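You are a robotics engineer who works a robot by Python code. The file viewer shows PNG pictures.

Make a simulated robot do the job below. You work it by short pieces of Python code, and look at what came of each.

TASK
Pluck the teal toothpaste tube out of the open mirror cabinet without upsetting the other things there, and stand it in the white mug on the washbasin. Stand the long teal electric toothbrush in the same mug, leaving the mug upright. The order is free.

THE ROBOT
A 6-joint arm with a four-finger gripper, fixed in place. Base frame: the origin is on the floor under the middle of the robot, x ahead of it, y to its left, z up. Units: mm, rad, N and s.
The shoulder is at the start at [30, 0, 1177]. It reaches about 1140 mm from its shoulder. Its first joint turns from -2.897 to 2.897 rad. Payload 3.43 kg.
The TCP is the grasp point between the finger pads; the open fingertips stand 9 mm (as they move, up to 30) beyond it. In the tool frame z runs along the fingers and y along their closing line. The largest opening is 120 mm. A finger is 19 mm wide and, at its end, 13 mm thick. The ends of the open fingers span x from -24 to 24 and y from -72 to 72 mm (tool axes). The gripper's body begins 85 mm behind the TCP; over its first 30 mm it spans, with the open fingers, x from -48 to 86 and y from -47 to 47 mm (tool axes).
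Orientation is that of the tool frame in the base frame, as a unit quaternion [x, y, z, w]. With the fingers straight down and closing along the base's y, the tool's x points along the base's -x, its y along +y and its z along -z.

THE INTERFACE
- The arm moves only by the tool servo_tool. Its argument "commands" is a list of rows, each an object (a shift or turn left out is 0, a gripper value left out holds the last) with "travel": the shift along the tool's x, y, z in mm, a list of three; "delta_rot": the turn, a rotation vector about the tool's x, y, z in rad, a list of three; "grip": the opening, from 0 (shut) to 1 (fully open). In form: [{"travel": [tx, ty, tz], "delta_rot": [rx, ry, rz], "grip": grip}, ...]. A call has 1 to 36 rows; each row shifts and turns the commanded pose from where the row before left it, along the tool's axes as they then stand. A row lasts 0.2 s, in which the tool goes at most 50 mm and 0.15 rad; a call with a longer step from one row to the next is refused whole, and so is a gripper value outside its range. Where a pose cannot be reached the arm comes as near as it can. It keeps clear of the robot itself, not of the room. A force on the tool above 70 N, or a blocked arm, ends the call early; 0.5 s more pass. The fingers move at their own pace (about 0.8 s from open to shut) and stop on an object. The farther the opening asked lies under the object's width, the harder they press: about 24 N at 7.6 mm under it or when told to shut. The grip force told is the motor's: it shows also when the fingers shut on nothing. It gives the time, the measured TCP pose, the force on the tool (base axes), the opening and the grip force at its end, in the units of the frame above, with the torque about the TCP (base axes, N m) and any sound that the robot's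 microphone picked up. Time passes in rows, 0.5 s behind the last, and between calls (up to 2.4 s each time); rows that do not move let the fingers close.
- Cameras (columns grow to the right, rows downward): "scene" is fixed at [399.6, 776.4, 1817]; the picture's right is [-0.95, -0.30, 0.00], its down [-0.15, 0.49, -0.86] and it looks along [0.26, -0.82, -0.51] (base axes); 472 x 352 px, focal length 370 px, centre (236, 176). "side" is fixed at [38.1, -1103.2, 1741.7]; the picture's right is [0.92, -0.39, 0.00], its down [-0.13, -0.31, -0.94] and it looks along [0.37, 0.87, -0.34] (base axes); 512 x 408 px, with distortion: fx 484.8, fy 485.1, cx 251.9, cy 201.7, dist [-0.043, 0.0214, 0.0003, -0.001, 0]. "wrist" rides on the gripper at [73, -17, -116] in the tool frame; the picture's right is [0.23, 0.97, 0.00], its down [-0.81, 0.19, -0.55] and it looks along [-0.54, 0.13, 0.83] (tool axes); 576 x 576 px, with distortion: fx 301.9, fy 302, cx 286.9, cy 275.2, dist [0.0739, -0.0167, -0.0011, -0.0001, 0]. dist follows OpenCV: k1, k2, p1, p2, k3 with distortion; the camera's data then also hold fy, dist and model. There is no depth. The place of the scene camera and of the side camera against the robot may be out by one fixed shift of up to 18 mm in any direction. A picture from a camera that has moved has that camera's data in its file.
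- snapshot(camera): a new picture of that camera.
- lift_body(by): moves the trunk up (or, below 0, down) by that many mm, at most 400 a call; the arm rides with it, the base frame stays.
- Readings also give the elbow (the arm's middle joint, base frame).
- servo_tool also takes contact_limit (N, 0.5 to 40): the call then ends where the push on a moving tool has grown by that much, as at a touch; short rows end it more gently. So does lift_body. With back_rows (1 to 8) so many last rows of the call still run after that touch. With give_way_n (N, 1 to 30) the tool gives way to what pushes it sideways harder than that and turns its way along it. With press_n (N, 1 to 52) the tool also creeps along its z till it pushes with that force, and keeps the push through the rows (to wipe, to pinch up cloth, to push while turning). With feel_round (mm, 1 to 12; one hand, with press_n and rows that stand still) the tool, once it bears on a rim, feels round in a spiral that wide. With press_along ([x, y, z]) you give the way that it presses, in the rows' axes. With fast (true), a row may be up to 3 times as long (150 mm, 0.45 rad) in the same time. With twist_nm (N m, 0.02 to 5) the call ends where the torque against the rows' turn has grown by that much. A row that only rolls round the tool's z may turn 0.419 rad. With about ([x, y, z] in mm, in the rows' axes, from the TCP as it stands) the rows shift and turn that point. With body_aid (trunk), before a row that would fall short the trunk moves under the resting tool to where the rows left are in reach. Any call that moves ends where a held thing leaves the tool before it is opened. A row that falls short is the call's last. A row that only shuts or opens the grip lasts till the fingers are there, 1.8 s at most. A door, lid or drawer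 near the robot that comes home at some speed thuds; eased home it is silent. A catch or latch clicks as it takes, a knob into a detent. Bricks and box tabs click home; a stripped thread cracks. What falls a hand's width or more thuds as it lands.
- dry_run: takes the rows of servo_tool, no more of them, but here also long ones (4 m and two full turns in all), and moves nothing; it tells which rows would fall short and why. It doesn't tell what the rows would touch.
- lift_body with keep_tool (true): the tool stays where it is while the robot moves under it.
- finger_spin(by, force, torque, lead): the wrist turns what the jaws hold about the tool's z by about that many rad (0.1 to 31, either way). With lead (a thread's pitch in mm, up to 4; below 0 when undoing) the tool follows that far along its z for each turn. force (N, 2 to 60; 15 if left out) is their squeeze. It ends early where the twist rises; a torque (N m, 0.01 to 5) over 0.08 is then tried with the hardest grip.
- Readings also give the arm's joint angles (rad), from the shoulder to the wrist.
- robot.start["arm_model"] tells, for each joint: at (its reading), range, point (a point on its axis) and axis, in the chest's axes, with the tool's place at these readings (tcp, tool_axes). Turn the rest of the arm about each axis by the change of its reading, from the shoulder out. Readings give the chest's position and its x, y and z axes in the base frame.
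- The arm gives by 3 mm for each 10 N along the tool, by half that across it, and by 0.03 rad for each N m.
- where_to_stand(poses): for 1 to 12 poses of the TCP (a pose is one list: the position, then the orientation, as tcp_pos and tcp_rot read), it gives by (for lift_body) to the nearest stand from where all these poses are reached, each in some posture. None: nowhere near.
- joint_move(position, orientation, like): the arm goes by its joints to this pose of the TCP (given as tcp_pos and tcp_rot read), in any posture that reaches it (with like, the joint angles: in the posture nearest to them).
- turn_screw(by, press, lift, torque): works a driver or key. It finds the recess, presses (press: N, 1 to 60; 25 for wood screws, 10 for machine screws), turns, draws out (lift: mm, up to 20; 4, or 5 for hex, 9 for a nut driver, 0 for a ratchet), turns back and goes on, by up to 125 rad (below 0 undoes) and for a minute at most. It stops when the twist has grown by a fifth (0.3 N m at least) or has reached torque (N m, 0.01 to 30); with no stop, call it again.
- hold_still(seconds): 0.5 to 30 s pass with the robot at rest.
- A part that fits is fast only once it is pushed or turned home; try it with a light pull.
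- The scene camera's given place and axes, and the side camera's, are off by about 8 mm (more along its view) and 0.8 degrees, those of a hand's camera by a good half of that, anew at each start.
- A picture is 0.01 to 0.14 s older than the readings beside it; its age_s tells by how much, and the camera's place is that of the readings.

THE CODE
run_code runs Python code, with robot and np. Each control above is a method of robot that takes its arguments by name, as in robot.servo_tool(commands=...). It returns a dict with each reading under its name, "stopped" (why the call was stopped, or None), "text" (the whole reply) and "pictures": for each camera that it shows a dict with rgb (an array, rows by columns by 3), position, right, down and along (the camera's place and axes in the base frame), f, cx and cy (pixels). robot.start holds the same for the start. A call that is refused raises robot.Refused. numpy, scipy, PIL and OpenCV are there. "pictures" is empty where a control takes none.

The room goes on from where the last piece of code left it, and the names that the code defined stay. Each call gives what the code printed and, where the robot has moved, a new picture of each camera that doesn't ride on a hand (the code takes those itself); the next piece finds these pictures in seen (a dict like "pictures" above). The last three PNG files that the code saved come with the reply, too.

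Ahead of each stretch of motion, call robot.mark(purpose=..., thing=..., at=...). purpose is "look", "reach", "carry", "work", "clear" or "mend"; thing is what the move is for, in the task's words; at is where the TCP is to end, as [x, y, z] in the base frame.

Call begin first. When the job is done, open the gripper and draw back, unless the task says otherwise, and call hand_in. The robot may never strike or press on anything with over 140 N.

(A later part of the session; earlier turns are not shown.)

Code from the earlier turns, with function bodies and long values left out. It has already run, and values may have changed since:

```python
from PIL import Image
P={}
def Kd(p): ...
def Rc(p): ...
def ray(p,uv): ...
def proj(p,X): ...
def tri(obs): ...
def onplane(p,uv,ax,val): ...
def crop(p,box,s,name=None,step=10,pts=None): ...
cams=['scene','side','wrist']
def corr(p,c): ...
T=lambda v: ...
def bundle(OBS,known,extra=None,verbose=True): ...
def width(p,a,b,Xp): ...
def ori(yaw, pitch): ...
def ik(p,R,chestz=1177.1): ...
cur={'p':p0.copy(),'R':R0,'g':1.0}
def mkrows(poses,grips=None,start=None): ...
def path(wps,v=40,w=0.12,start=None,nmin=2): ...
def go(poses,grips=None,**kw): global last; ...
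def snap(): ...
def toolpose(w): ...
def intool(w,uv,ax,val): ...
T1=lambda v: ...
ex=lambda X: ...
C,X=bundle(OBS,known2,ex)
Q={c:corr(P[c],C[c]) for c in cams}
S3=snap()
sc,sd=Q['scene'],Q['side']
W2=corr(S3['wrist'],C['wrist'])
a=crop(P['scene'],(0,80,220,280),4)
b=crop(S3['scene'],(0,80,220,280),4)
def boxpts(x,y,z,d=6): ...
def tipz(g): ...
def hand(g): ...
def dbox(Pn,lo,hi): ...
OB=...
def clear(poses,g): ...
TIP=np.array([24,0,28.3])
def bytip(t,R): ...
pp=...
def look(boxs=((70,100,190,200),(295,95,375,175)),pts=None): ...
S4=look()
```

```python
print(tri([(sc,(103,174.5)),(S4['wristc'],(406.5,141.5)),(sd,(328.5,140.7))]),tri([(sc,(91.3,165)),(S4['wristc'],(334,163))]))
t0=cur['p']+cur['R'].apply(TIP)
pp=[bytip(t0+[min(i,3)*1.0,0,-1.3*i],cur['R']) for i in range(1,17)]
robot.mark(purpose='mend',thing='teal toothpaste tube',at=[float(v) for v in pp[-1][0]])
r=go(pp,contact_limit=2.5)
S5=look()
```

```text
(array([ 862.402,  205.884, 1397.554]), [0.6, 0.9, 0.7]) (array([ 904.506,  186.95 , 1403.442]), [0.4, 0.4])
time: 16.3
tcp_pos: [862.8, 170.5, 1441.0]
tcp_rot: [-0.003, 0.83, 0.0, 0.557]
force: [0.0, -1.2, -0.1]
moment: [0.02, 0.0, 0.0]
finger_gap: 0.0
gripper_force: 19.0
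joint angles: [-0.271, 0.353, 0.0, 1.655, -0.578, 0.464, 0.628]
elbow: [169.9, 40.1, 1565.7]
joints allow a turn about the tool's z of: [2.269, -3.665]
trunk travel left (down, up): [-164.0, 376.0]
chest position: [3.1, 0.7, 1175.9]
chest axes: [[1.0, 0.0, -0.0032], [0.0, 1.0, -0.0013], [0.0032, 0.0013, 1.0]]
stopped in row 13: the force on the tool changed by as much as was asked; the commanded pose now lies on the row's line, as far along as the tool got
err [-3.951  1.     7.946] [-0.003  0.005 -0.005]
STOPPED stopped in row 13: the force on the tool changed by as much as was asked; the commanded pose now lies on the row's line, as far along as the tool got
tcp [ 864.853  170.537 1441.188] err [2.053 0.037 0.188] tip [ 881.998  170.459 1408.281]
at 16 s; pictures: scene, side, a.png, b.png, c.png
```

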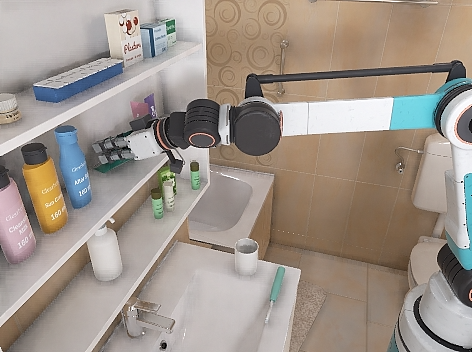

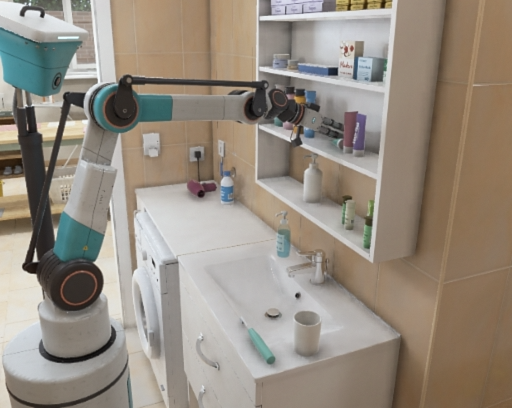

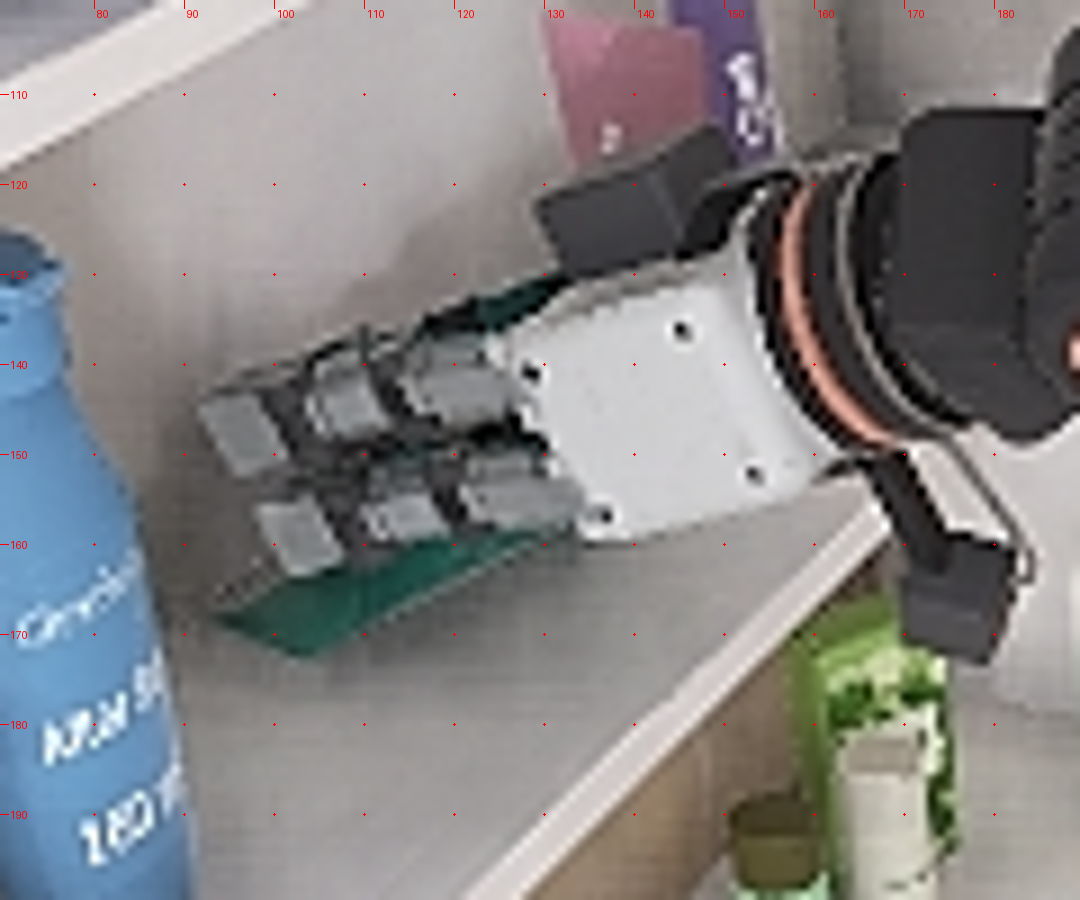

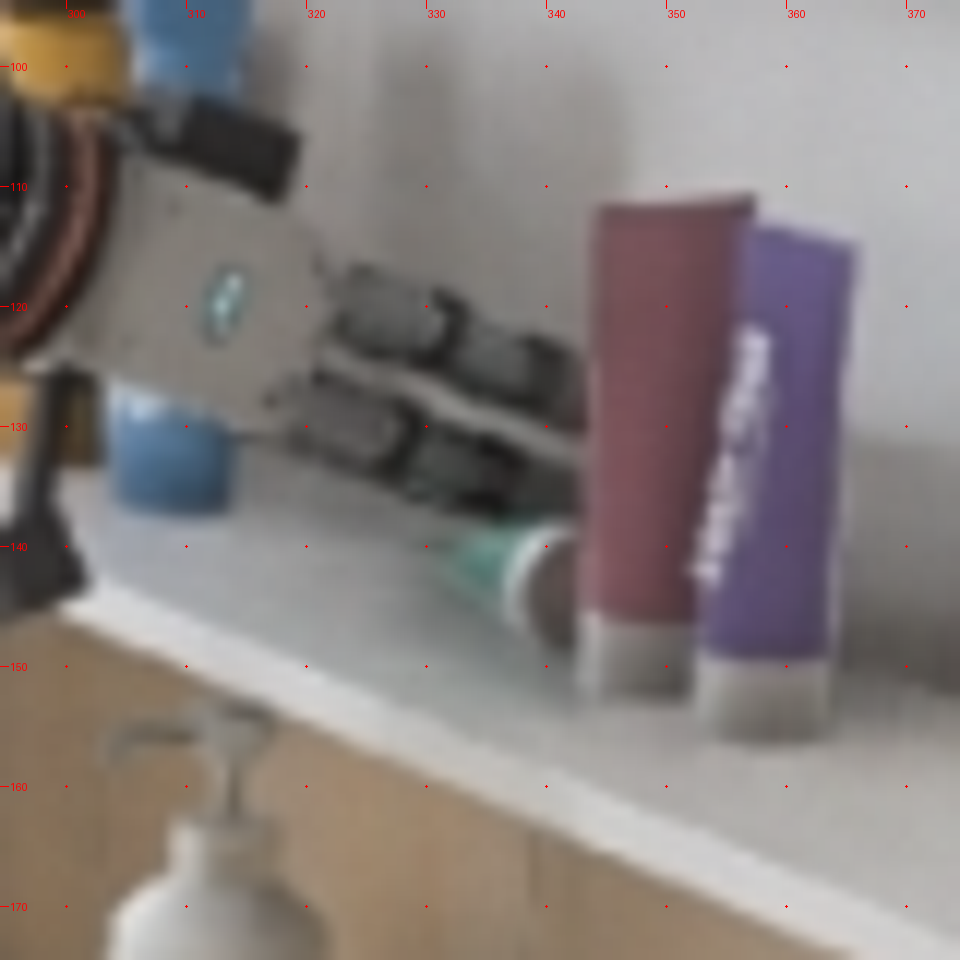

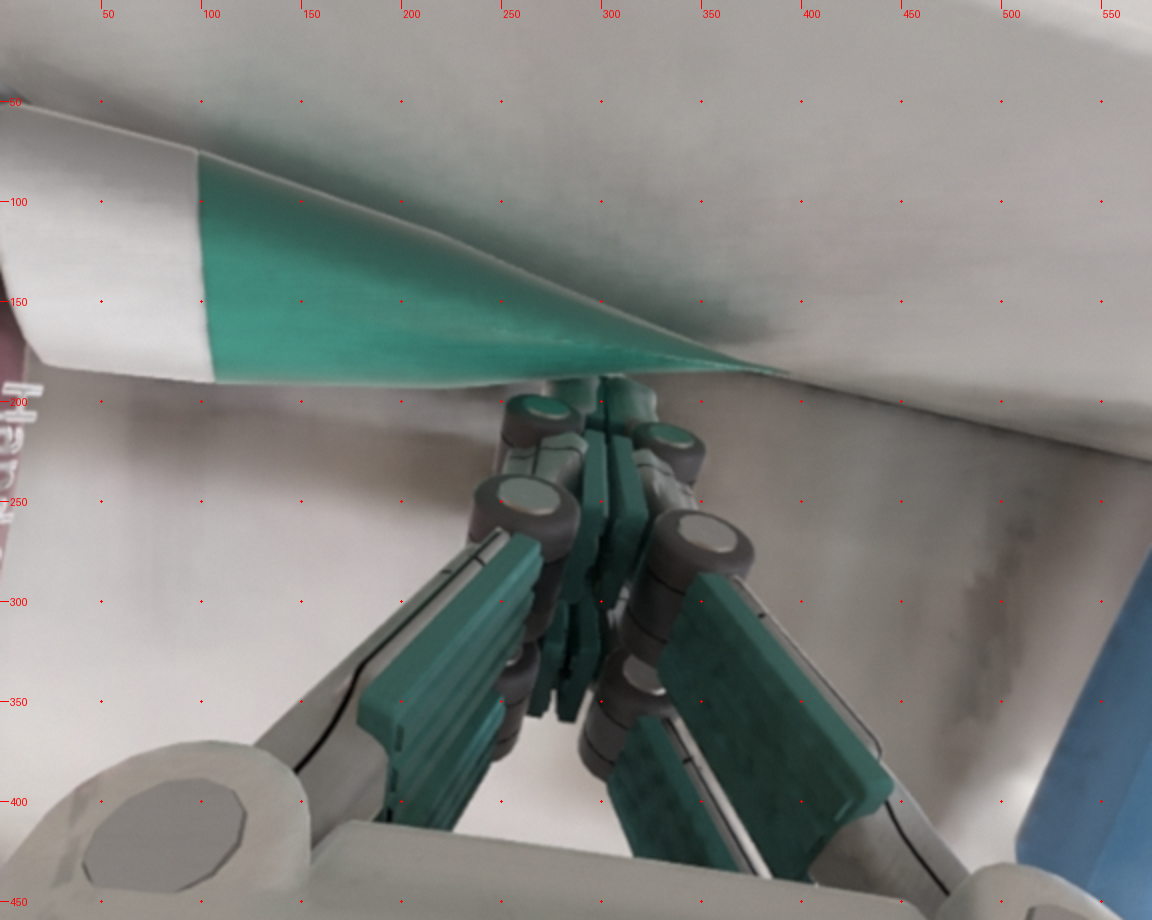

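```python
cur['p'],cur['R']=bytip([884,169.5,1408],ori(0,22))
pp=path([bytip([866,181,1408],ori(6,22)),bytip([847,188,1408],ori(12,22))],v=2.6,w=0.02)
pp=[(cur['p'],cur['R'])]*2+pp
print(len(pp),clear(pp,0))
dn=[float(v) for v in cur['R'].inv().apply([0,0,-1])]
robot.mark(purpose='mend',thing='teal toothpaste tube',at=[float(v) for v in pp[-1][0]])
r=go(pp,press_n=3,press_along=dn)
S6=look()
```

```text
20 {'wall': 3.0, 'shelf': 13.0, 'upper': 57.8, 'low': 62.1, 'cabside': 281.5, 'pink': 44.8, 'blue': 60.8, 'basin': 503.0, 'tap': 373.1}
time: 20.5
tcp_pos: [827.8, 185.4, 1439.8]
tcp_rot: [-0.087, 0.824, 0.061, 0.556]
force: [1.3, -0.8, 3.8]
moment: [-0.08, -0.08, -0.01]
finger_gap: 0.0
gripper_force: 19.3
joint angles: [-0.234, 0.262, 0.0, 1.689, -0.056, 0.379, 0.065]
elbow: [132.9, 25.7, 1576.8]
joints allow a turn about the tool's z of: [2.967, -2.967]
trunk travel left (down, up): [-164.0, 376.0]
chest position: [2.6, 0.3, 1175.9]
chest axes: [[1.0, 0.0, -0.0027], [0.0, 1.0, -0.001], [0.0027, 0.001, 1.0]]
err [-2.328  0.986 -1.054] [-0.005 -0.001  0.002]
tcp [ 829.331  185.484 1439.743] err [-0.797  1.07  -1.111] tip [ 846.273  189.215 1406.941]
at 20 s; pictures: scene, side, a.png, b.png, c.png
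```

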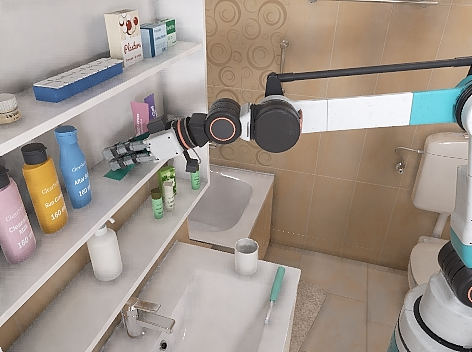

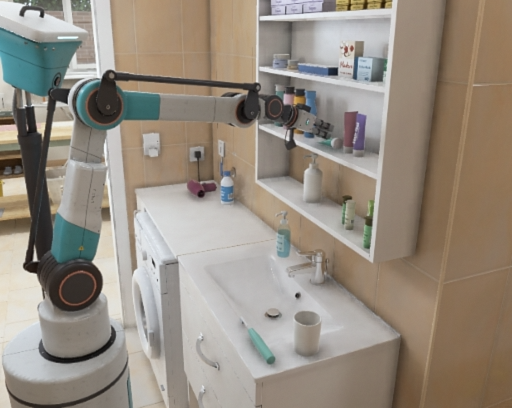

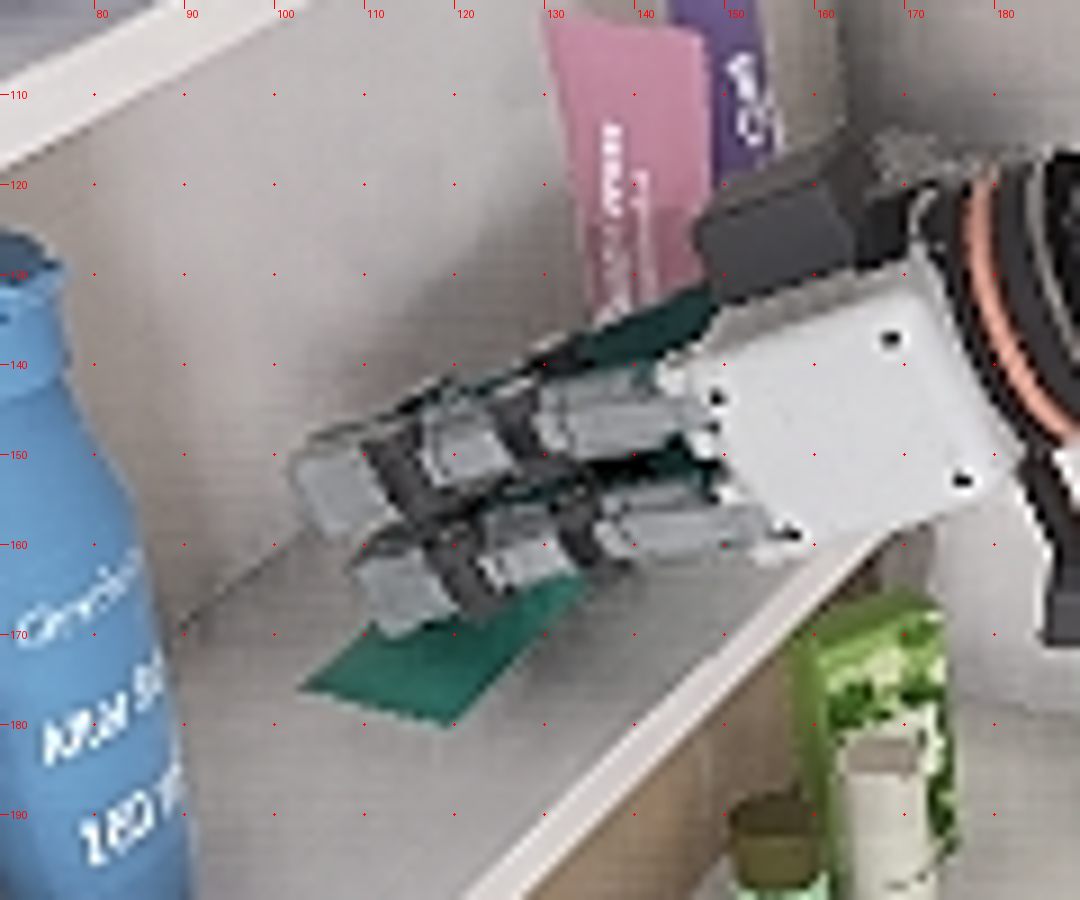

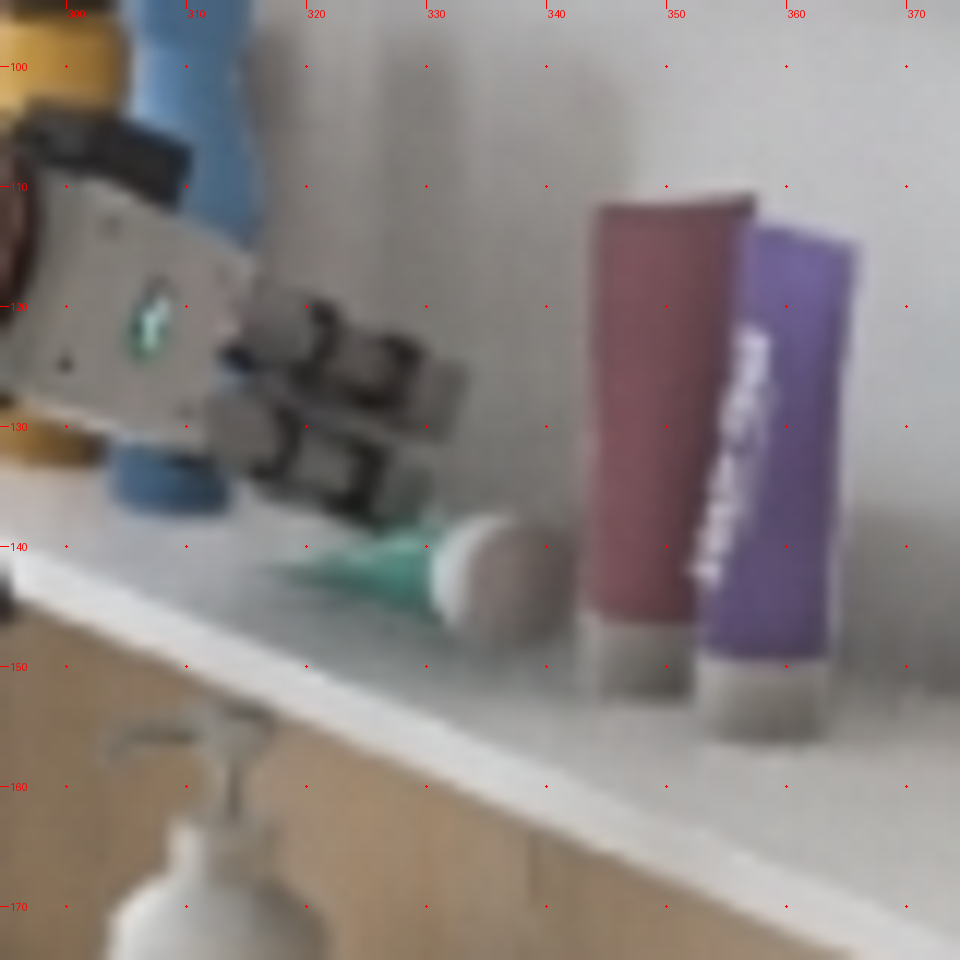

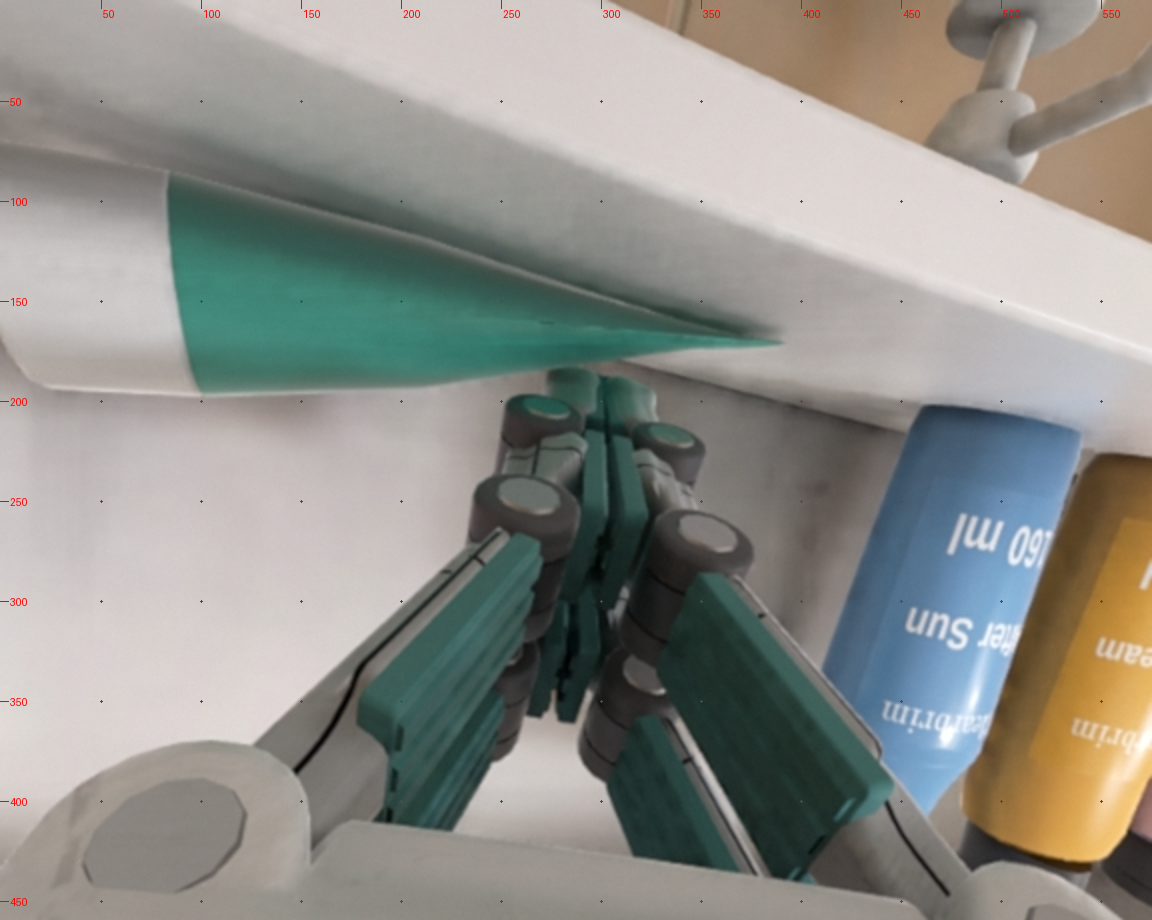

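```python
cF=tri([(sc,(119.3,180.6)),(S6['wristc'],(391,170.7)),(sd,(316.5,142))]);print(cF)
cB=onplane(sc,(102.3,176),2,1396.5);print(cB,np.linalg.norm(cB-cF[0]))
print('cap end',onplane(sd,(337.7,143),2,1413))
d=cB-cF[0];al=np.degrees(np.arctan2(d[0],-d[1]));print(al,(cB+cF[0])/2-119*np.array([np.cos(np.radians(al)),np.sin(np.radians(al)),0]))
print('junction',tri([(S6['wristc'],(88,142)),(sd,(335,142.7))]))
print('shelf front top edge',[onplane(S6['wristc'],uv,0,774) for uv in [(100,5),(300,88),(570,178)]],[onplane(S6['wristc'],uv,0,774) for uv in [(310,3),(570,119)]])
```

```text
(array([ 819.476,  213.687, 1395.159]), [1.4, 1.5, 2.1])
[ 860.883  211.386 1396.5  ] 41.49242043524683
cap end [ 832.948  108.336 1413.   ]
86.81796929304274 [ 833.574   93.72  1395.829]
junction (array([ 825.942,  112.413, 1413.078]), [0.5, 0.5])
shelf front top edge [array([ 774.   ,  127.03 , 1395.895]), array([ 774.   ,  160.831, 1396.293]), array([ 774.   ,  239.989, 1395.413])] [array([ 774.   ,  159.577, 1382.932]), array([ 774.   ,  231.873, 1382.76 ])]
at 20 s; pictures: none, as the robot has not moved
```

```python
CT=np.array([24,-10,28.3])
def byc(t,R): return (np.array(t,float)-R.apply(CT),R)
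c0=cur['p']+cur['R'].apply(CT);print(c0)
pp=path([byc([831,185,c0[2]],ori(25,22)),byc([813,186,c0[2]],ori(38,22)),byc([797,180,c0[2]],ori(50,22))],v=2.4,w=0.025)
print(len(pp),clear(pp,0),ik(*pp[-1]))
print(robot.dry_run(commands=mkrows(pp))['text'])
assert clear(pp,0)['pink']>22
robot.mark(purpose='mend',thing='teal toothpaste tube',at=[float(v) for v in pp[-1][0]])
r=go(pp,press_n=2,press_along=dn)
S7=look()
```

```text
[ 849.079  178.219 1408.   ]
29 {'wall': 38.2, 'shelf': 13.0, 'upper': 67.2, 'low': 68.0, 'cabside': 169.2, 'pink': 48.3, 'blue': 60.7, 'basin': 503.0, 'tap': 373.6} [-0.001  0.297  1.683  1.085  0.931 -1.266]
every row is in reach
time: 26.6
tcp_pos: [776.8, 172.7, 1436.5]
tcp_rot: [-0.351, 0.751, 0.238, 0.506]
force: [0.8, 0.7, 0.7]
moment: [-0.02, -0.02, 0.02]
finger_gap: 0.0
gripper_force: 19.0
joint angles: [0.002, 0.283, 0.0, 1.691, 1.089, 0.935, -1.269]
elbow: [144.8, -0.4, 1575.7]
joints allow a turn about the tool's z of: [4.189, -1.745]
trunk travel left (down, up): [-164.0, 376.0]
chest position: [2.9, 0.0, 1175.9]
chest axes: [[1.0, 0.0, -0.003], [0.0, 1.0, -0.0008], [0.003, 0.0008, 1.0]]
err [-1.452 -0.515 -4.354] [-0.004 -0.     0.001]
tcp [ 777.872  173.786 1437.112] err [-0.38   0.571 -3.742] tip [ 788.875  187.098 1404.269]
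at 27 s; pictures: scene, side, a.png, b.png, c.png
```

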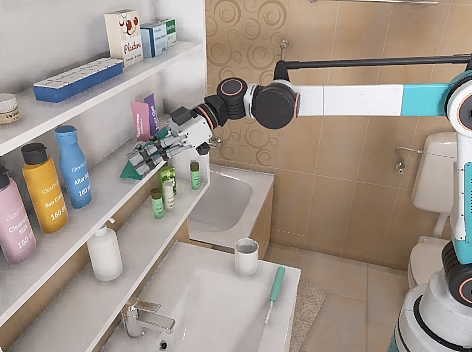

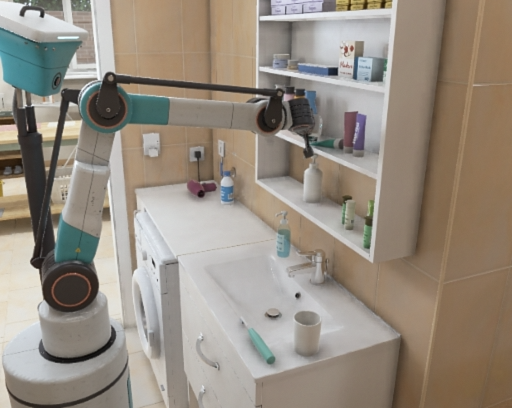

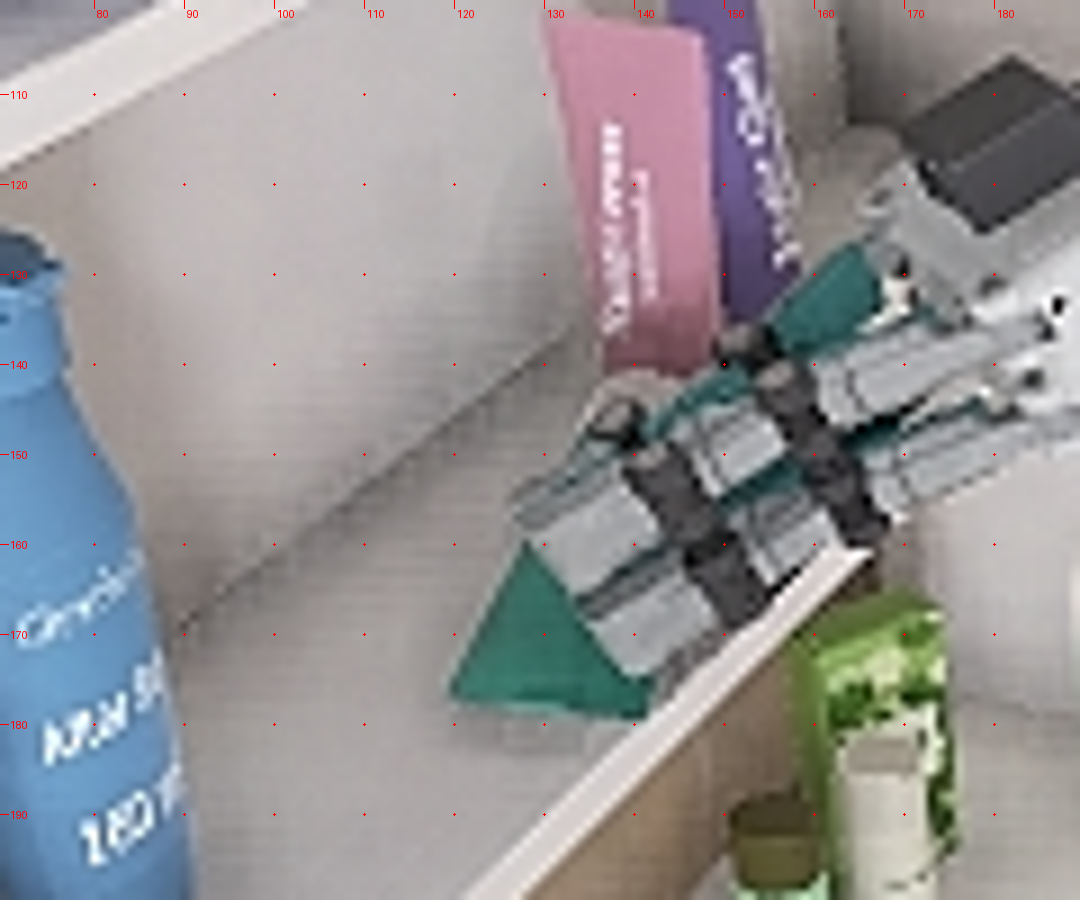

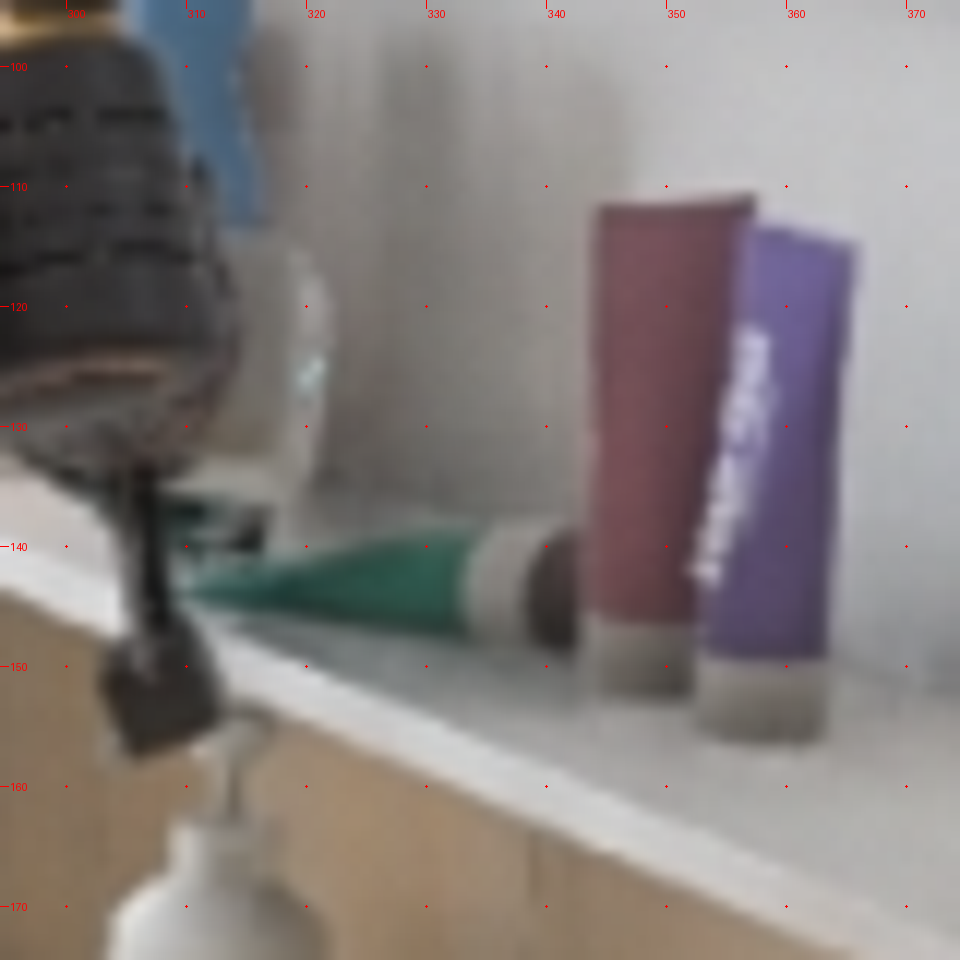

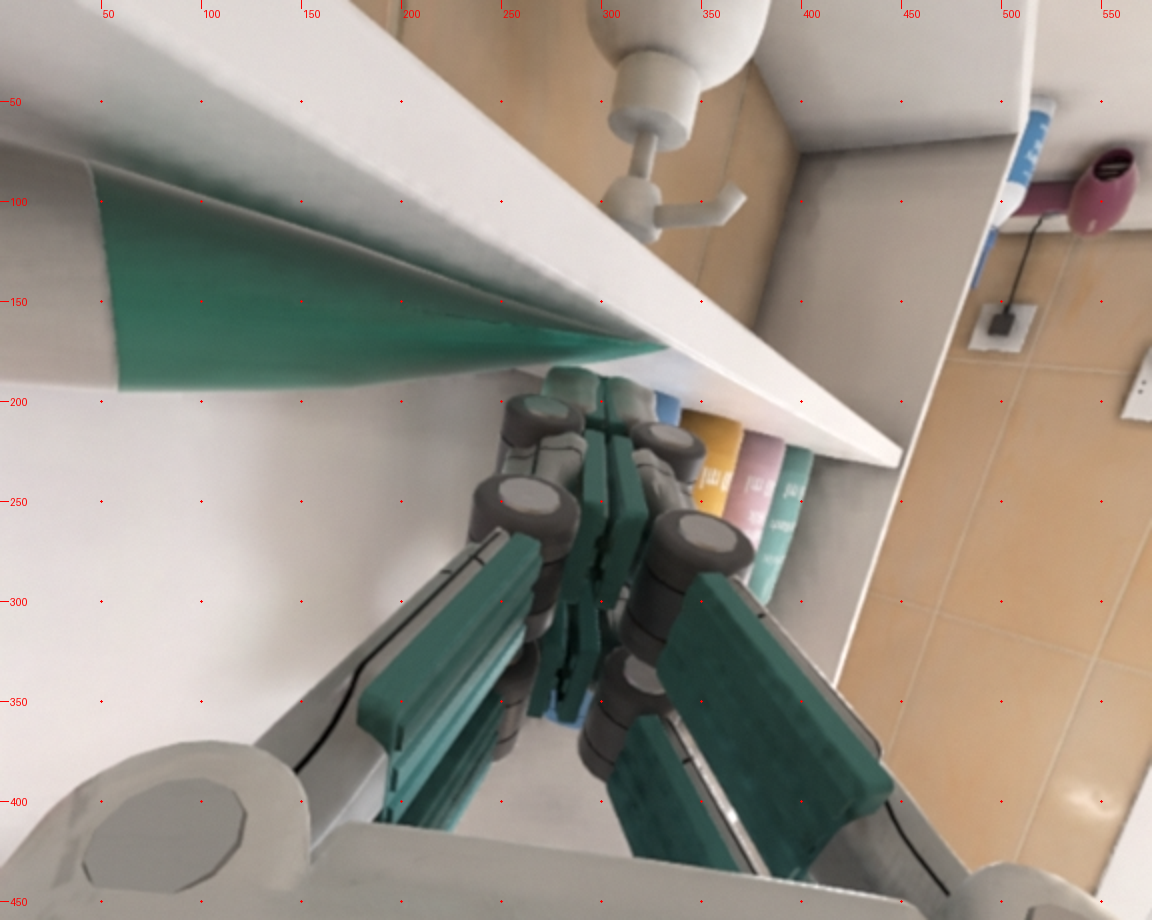

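```python
cF=tri([(sc,(141,179.6)),(S7['wristc'],(334,173)),(sd,(308.5,144))]);print(cF)
cB=onplane(sc,(119,177),2,1397);print(cB,np.linalg.norm(cB-cF[0]))
j=tri([(S7['wristc'],(52,137)),(sd,(337,143))]);print('junction',j)
m=(cB+cF[0])/2;a=m-j[0];print(m,np.linalg.norm(a),np.degrees(np.arctan2(a[1],a[0])))
c=S7['p']+S7['R'].apply(CT);a/=np.linalg.norm(a);print(c,120+(c-m)@a,(c-m)@np.array([a[1],-a[0],0]))
```

```text
(array([ 778.894,  194.119, 1395.104]), [1.9, 1.1, 2.6])
[ 824.322  204.486 1397.   ] 46.633910655782536
junction (array([ 831.295,  109.278, 1411.928]), [1.0, 1.0])
[ 801.608  199.302 1396.052] 96.11280055673429 108.25080406822018
[ 796.556  180.695 1404.247] 102.77817682422983 -10.479372399874526
at 27 s; pictures: none, as the robot has not moved
```

```python
cur['p'][2]-=3.9
pp=path([byc([799,185,1417],ori(45,24)),byc([822,190,1422],ori(5,35)),byc([842,183,1414],ori(-20,35)),byc([844,180,1401],ori(-22,35))],v=5,w=0.055)
print(len(pp),clear(pp,0))
for p,R in pp[::4]: print(ik(p,R))
t=robot.dry_run(commands=mkrows(pp))['text'];print(t)
assert 'every row' in t and clear(pp,0)['blue']>25
robot.mark(purpose='mend',thing='teal toothpaste tube',at=[float(v) for v in pp[-1][0]])
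r=go(pp)
S8=look()
```

```text
29 {'wall': 26.8, 'shelf': 6.0, 'upper': 26.3, 'low': 61.0, 'cabside': 171.6, 'pink': 48.8, 'blue': 24.5, 'basin': 501.0, 'tap': 381.0}
[-0.004  0.295  1.688  1.077  0.922 -1.257]
[-0.056  0.259  1.639  0.944  0.792 -1.095]
[-0.139  0.234  1.604  0.63   0.62  -0.713]
[-0.223  0.252  1.561  0.165  0.557 -0.176]
[-0.297  0.307  1.512 -0.268  0.632  0.331]
[-0.355  0.379  1.488 -0.574  0.752  0.725]
[-0.4    0.473  1.46  -0.764  0.918  1.005]
[-0.405  0.492  1.486 -0.792  0.955  1.053]
every row is in reach
Traceback (most recent call last):
  File "code23", line 7, in <module>
    assert 'every row' in t and clear(pp,0)['blue']>25
           ^^^^^^^^^^^^^^^^^^^^^^^^^^^^^^^^^^^^^^^^^^^
AssertionError
at 27 s; pictures: scene, side
```

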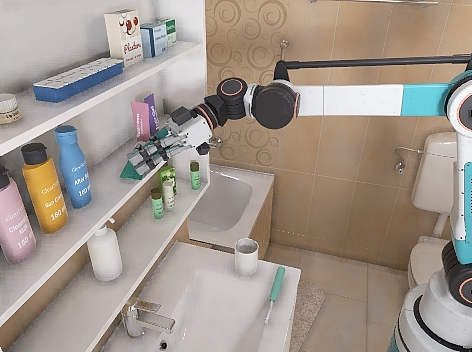

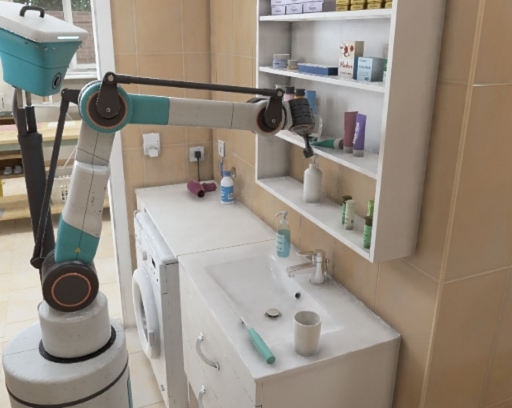

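```python
pp=path([byc([799,184,1417],ori(45,24)),byc([822,185,1422],ori(8,35)),byc([841,181,1414],ori(-12,35)),byc([843,180,1401],ori(-14,35))],v=5,w=0.055)
print(len(pp),clear(pp,0))
assert clear(pp,0)['blue']>25
robot.mark(purpose='mend',thing='teal toothpaste tube',at=[float(v) for v in pp[-1][0]])
r=go(pp)
S8=look()
```

```text
27 {'wall': 29.7, 'shelf': 6.0, 'upper': 29.4, 'low': 61.0, 'cabside': 171.6, 'pink': 48.8, 'blue': 36.3, 'basin': 501.0, 'tap': 381.0}
time: 32.3
tcp_pos: [832.9, 193.2, 1435.7]
tcp_rot: [0.104, 0.881, -0.055, 0.458]
force: [-0.6, -0.7, 0.3]
moment: [0.02, -0.01, -0.01]
finger_gap: 0.0
gripper_force: 18.8
joint angles: [-0.374, 0.412, 0.0, 1.517, -0.688, 0.834, 0.887]
elbow: [181.7, 60.2, 1559.6]
joints allow a turn about the tool's z of: [2.094, -3.84]
trunk travel left (down, up): [-164.0, 376.0]
chest position: [3.3, 2.2, 1175.9]
chest axes: [[1.0, 0.0, -0.0032], [0.0, 1.0, -0.0016], [0.0032, 0.0016, 1.0]]
err [-3.383  1.219 -1.192] [-0.006  0.001 -0.006]
tcp [ 834.475  192.751 1436.082] err [-1.808  0.77  -0.81 ] tip [ 843.609  190.476 1400.189]
at 32 s; pictures: scene, side, a.png, b.png, c.png
```

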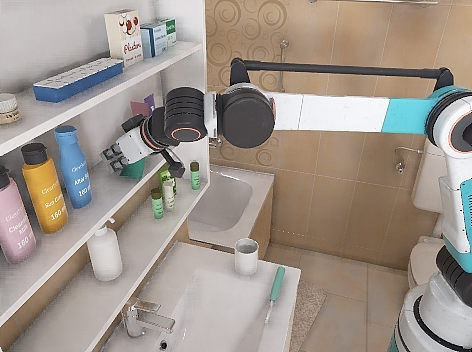

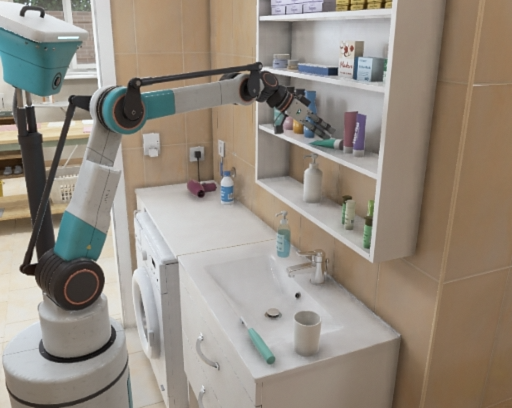

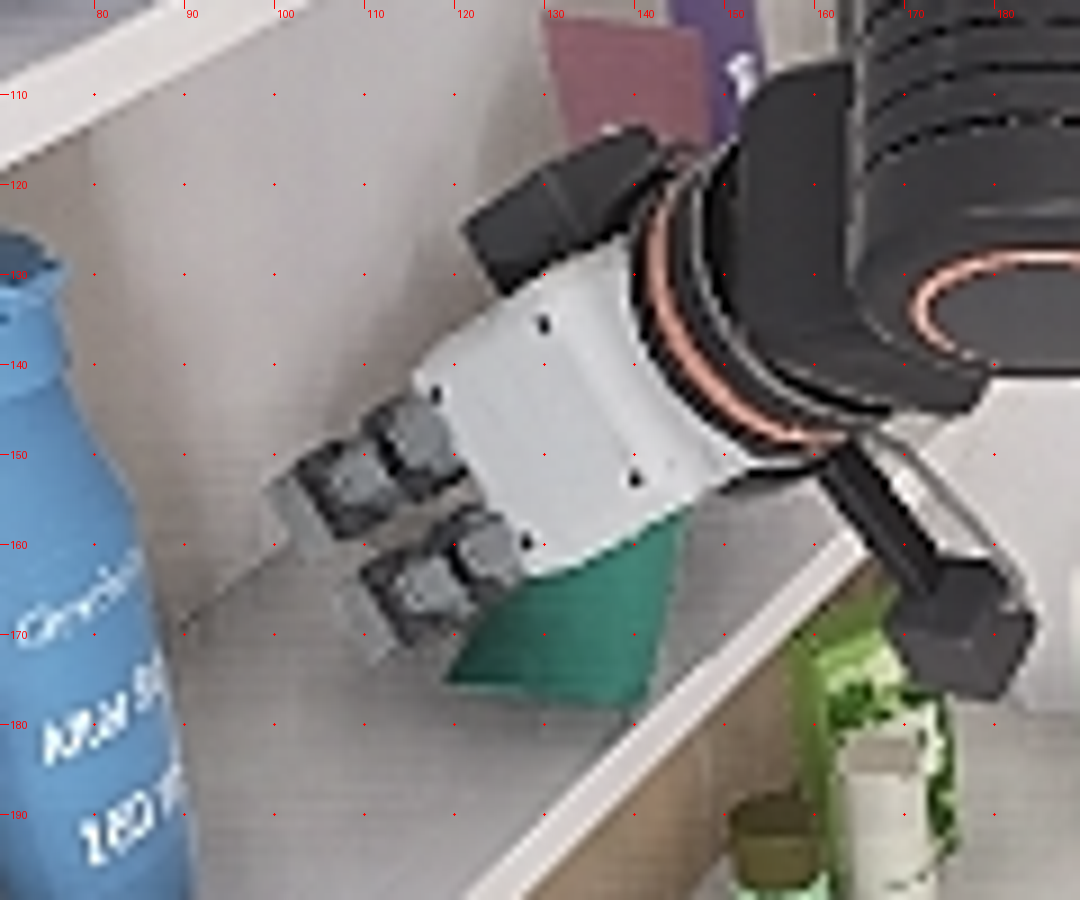

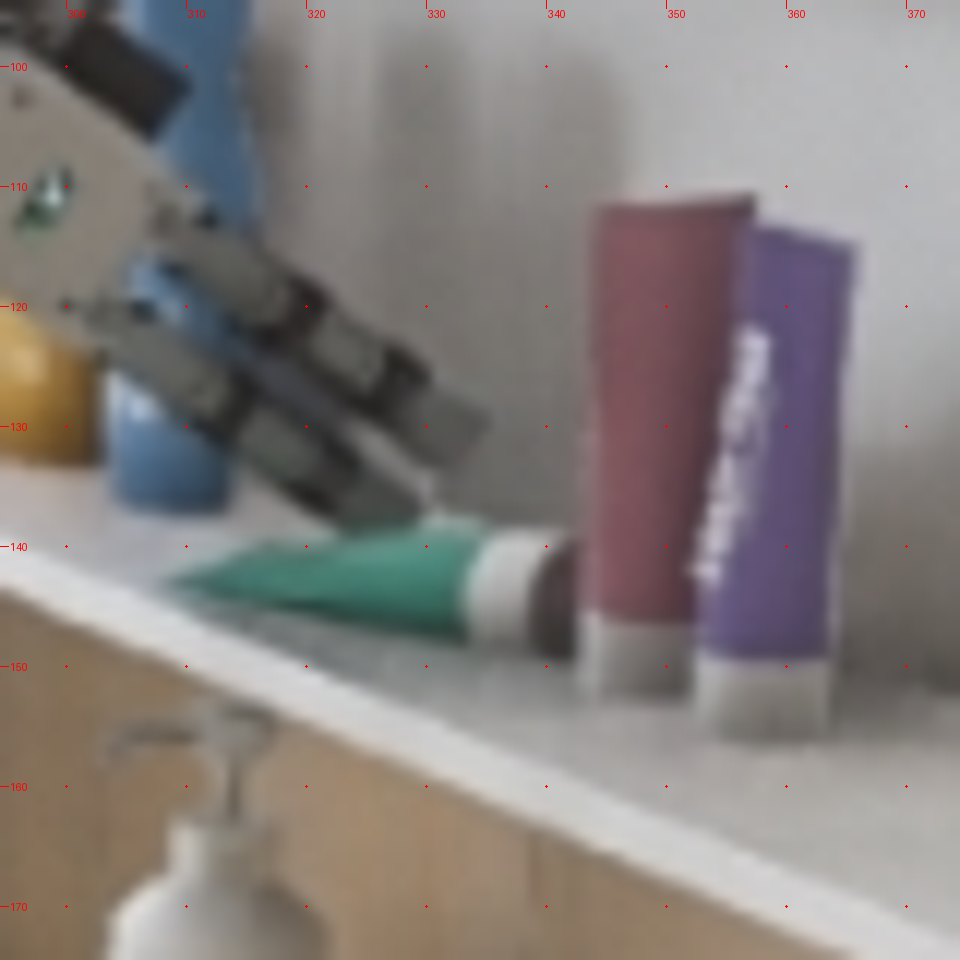

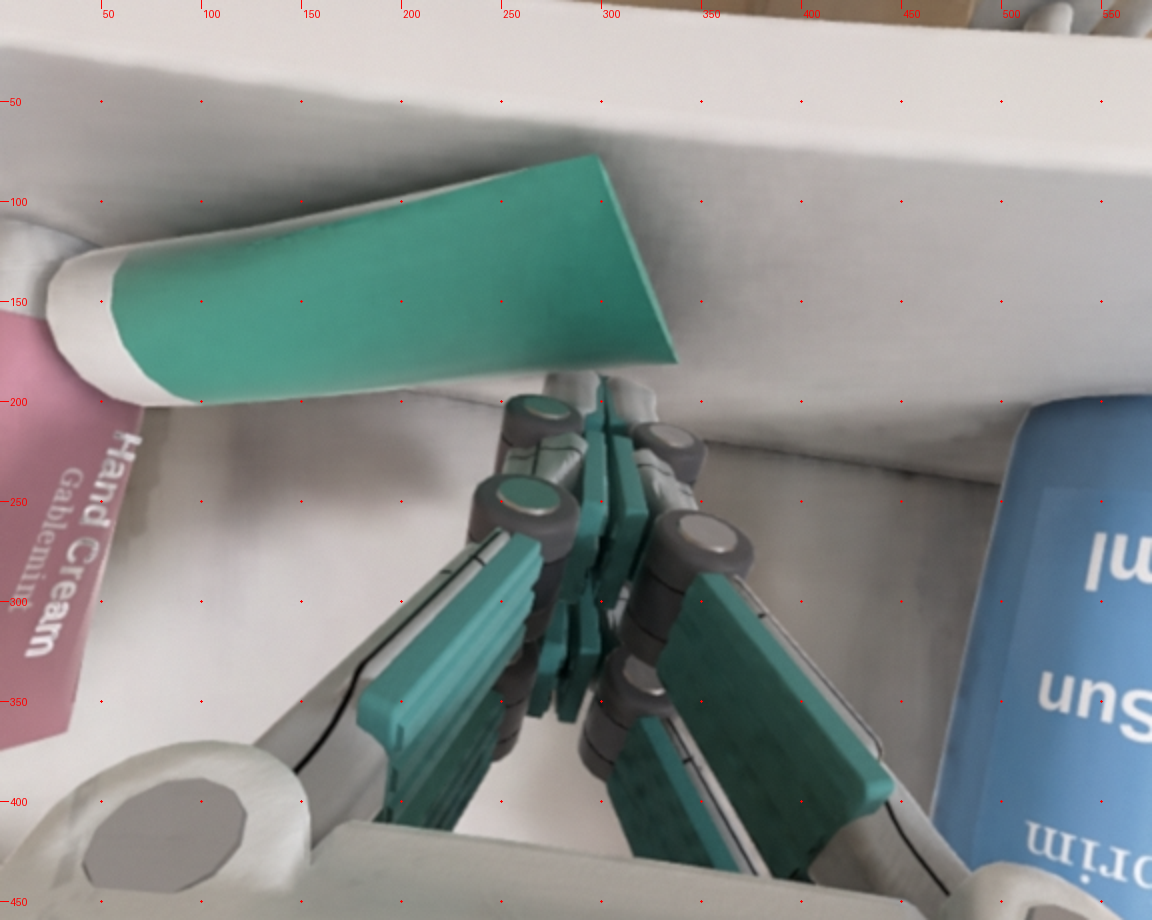

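```python
pp=path([byc([830,182,1399.5],ori(-14,35)),byc([815,182,1399.5],ori(-14,35)),byc([801,178,1399.5],ori(-14,35))],v=3,w=0.03)
robot.mark(purpose='mend',thing='teal toothpaste tube',at=[float(v) for v in pp[-1][0]])
r=go(pp,contact_limit=8)
S9=look()
```

```text
time: 36.1
tcp_pos: [791.7, 190.4, 1434.7]
tcp_rot: [0.104, 0.881, -0.055, 0.458]
force: [-1.0, -0.1, 0.0]
moment: [0.04, 0.01, 0.02]
finger_gap: 0.0
gripper_force: 18.6
joint angles: [-0.394, 0.311, 0.0, 1.56, -0.702, 0.848, 0.908]
elbow: [148.2, 47.9, 1574.6]
joints allow a turn about the tool's z of: [2.094, -3.84]
trunk travel left (down, up): [-164.0, 376.0]
chest position: [3.1, 2.2, 1175.9]
chest axes: [[1.0, 0.0, -0.0029], [0.0, 1.0, -0.0016], [0.0029, 0.0016, 1.0]]
err [-2.583  0.419 -0.692] [-0.006  0.001 -0.006]
tcp [ 792.455  191.451 1435.54 ] err [-1.828  1.47   0.148] tip [ 801.602  189.177 1399.651]
at 36 s; pictures: scene, side, a.png, b.png, c.png
```

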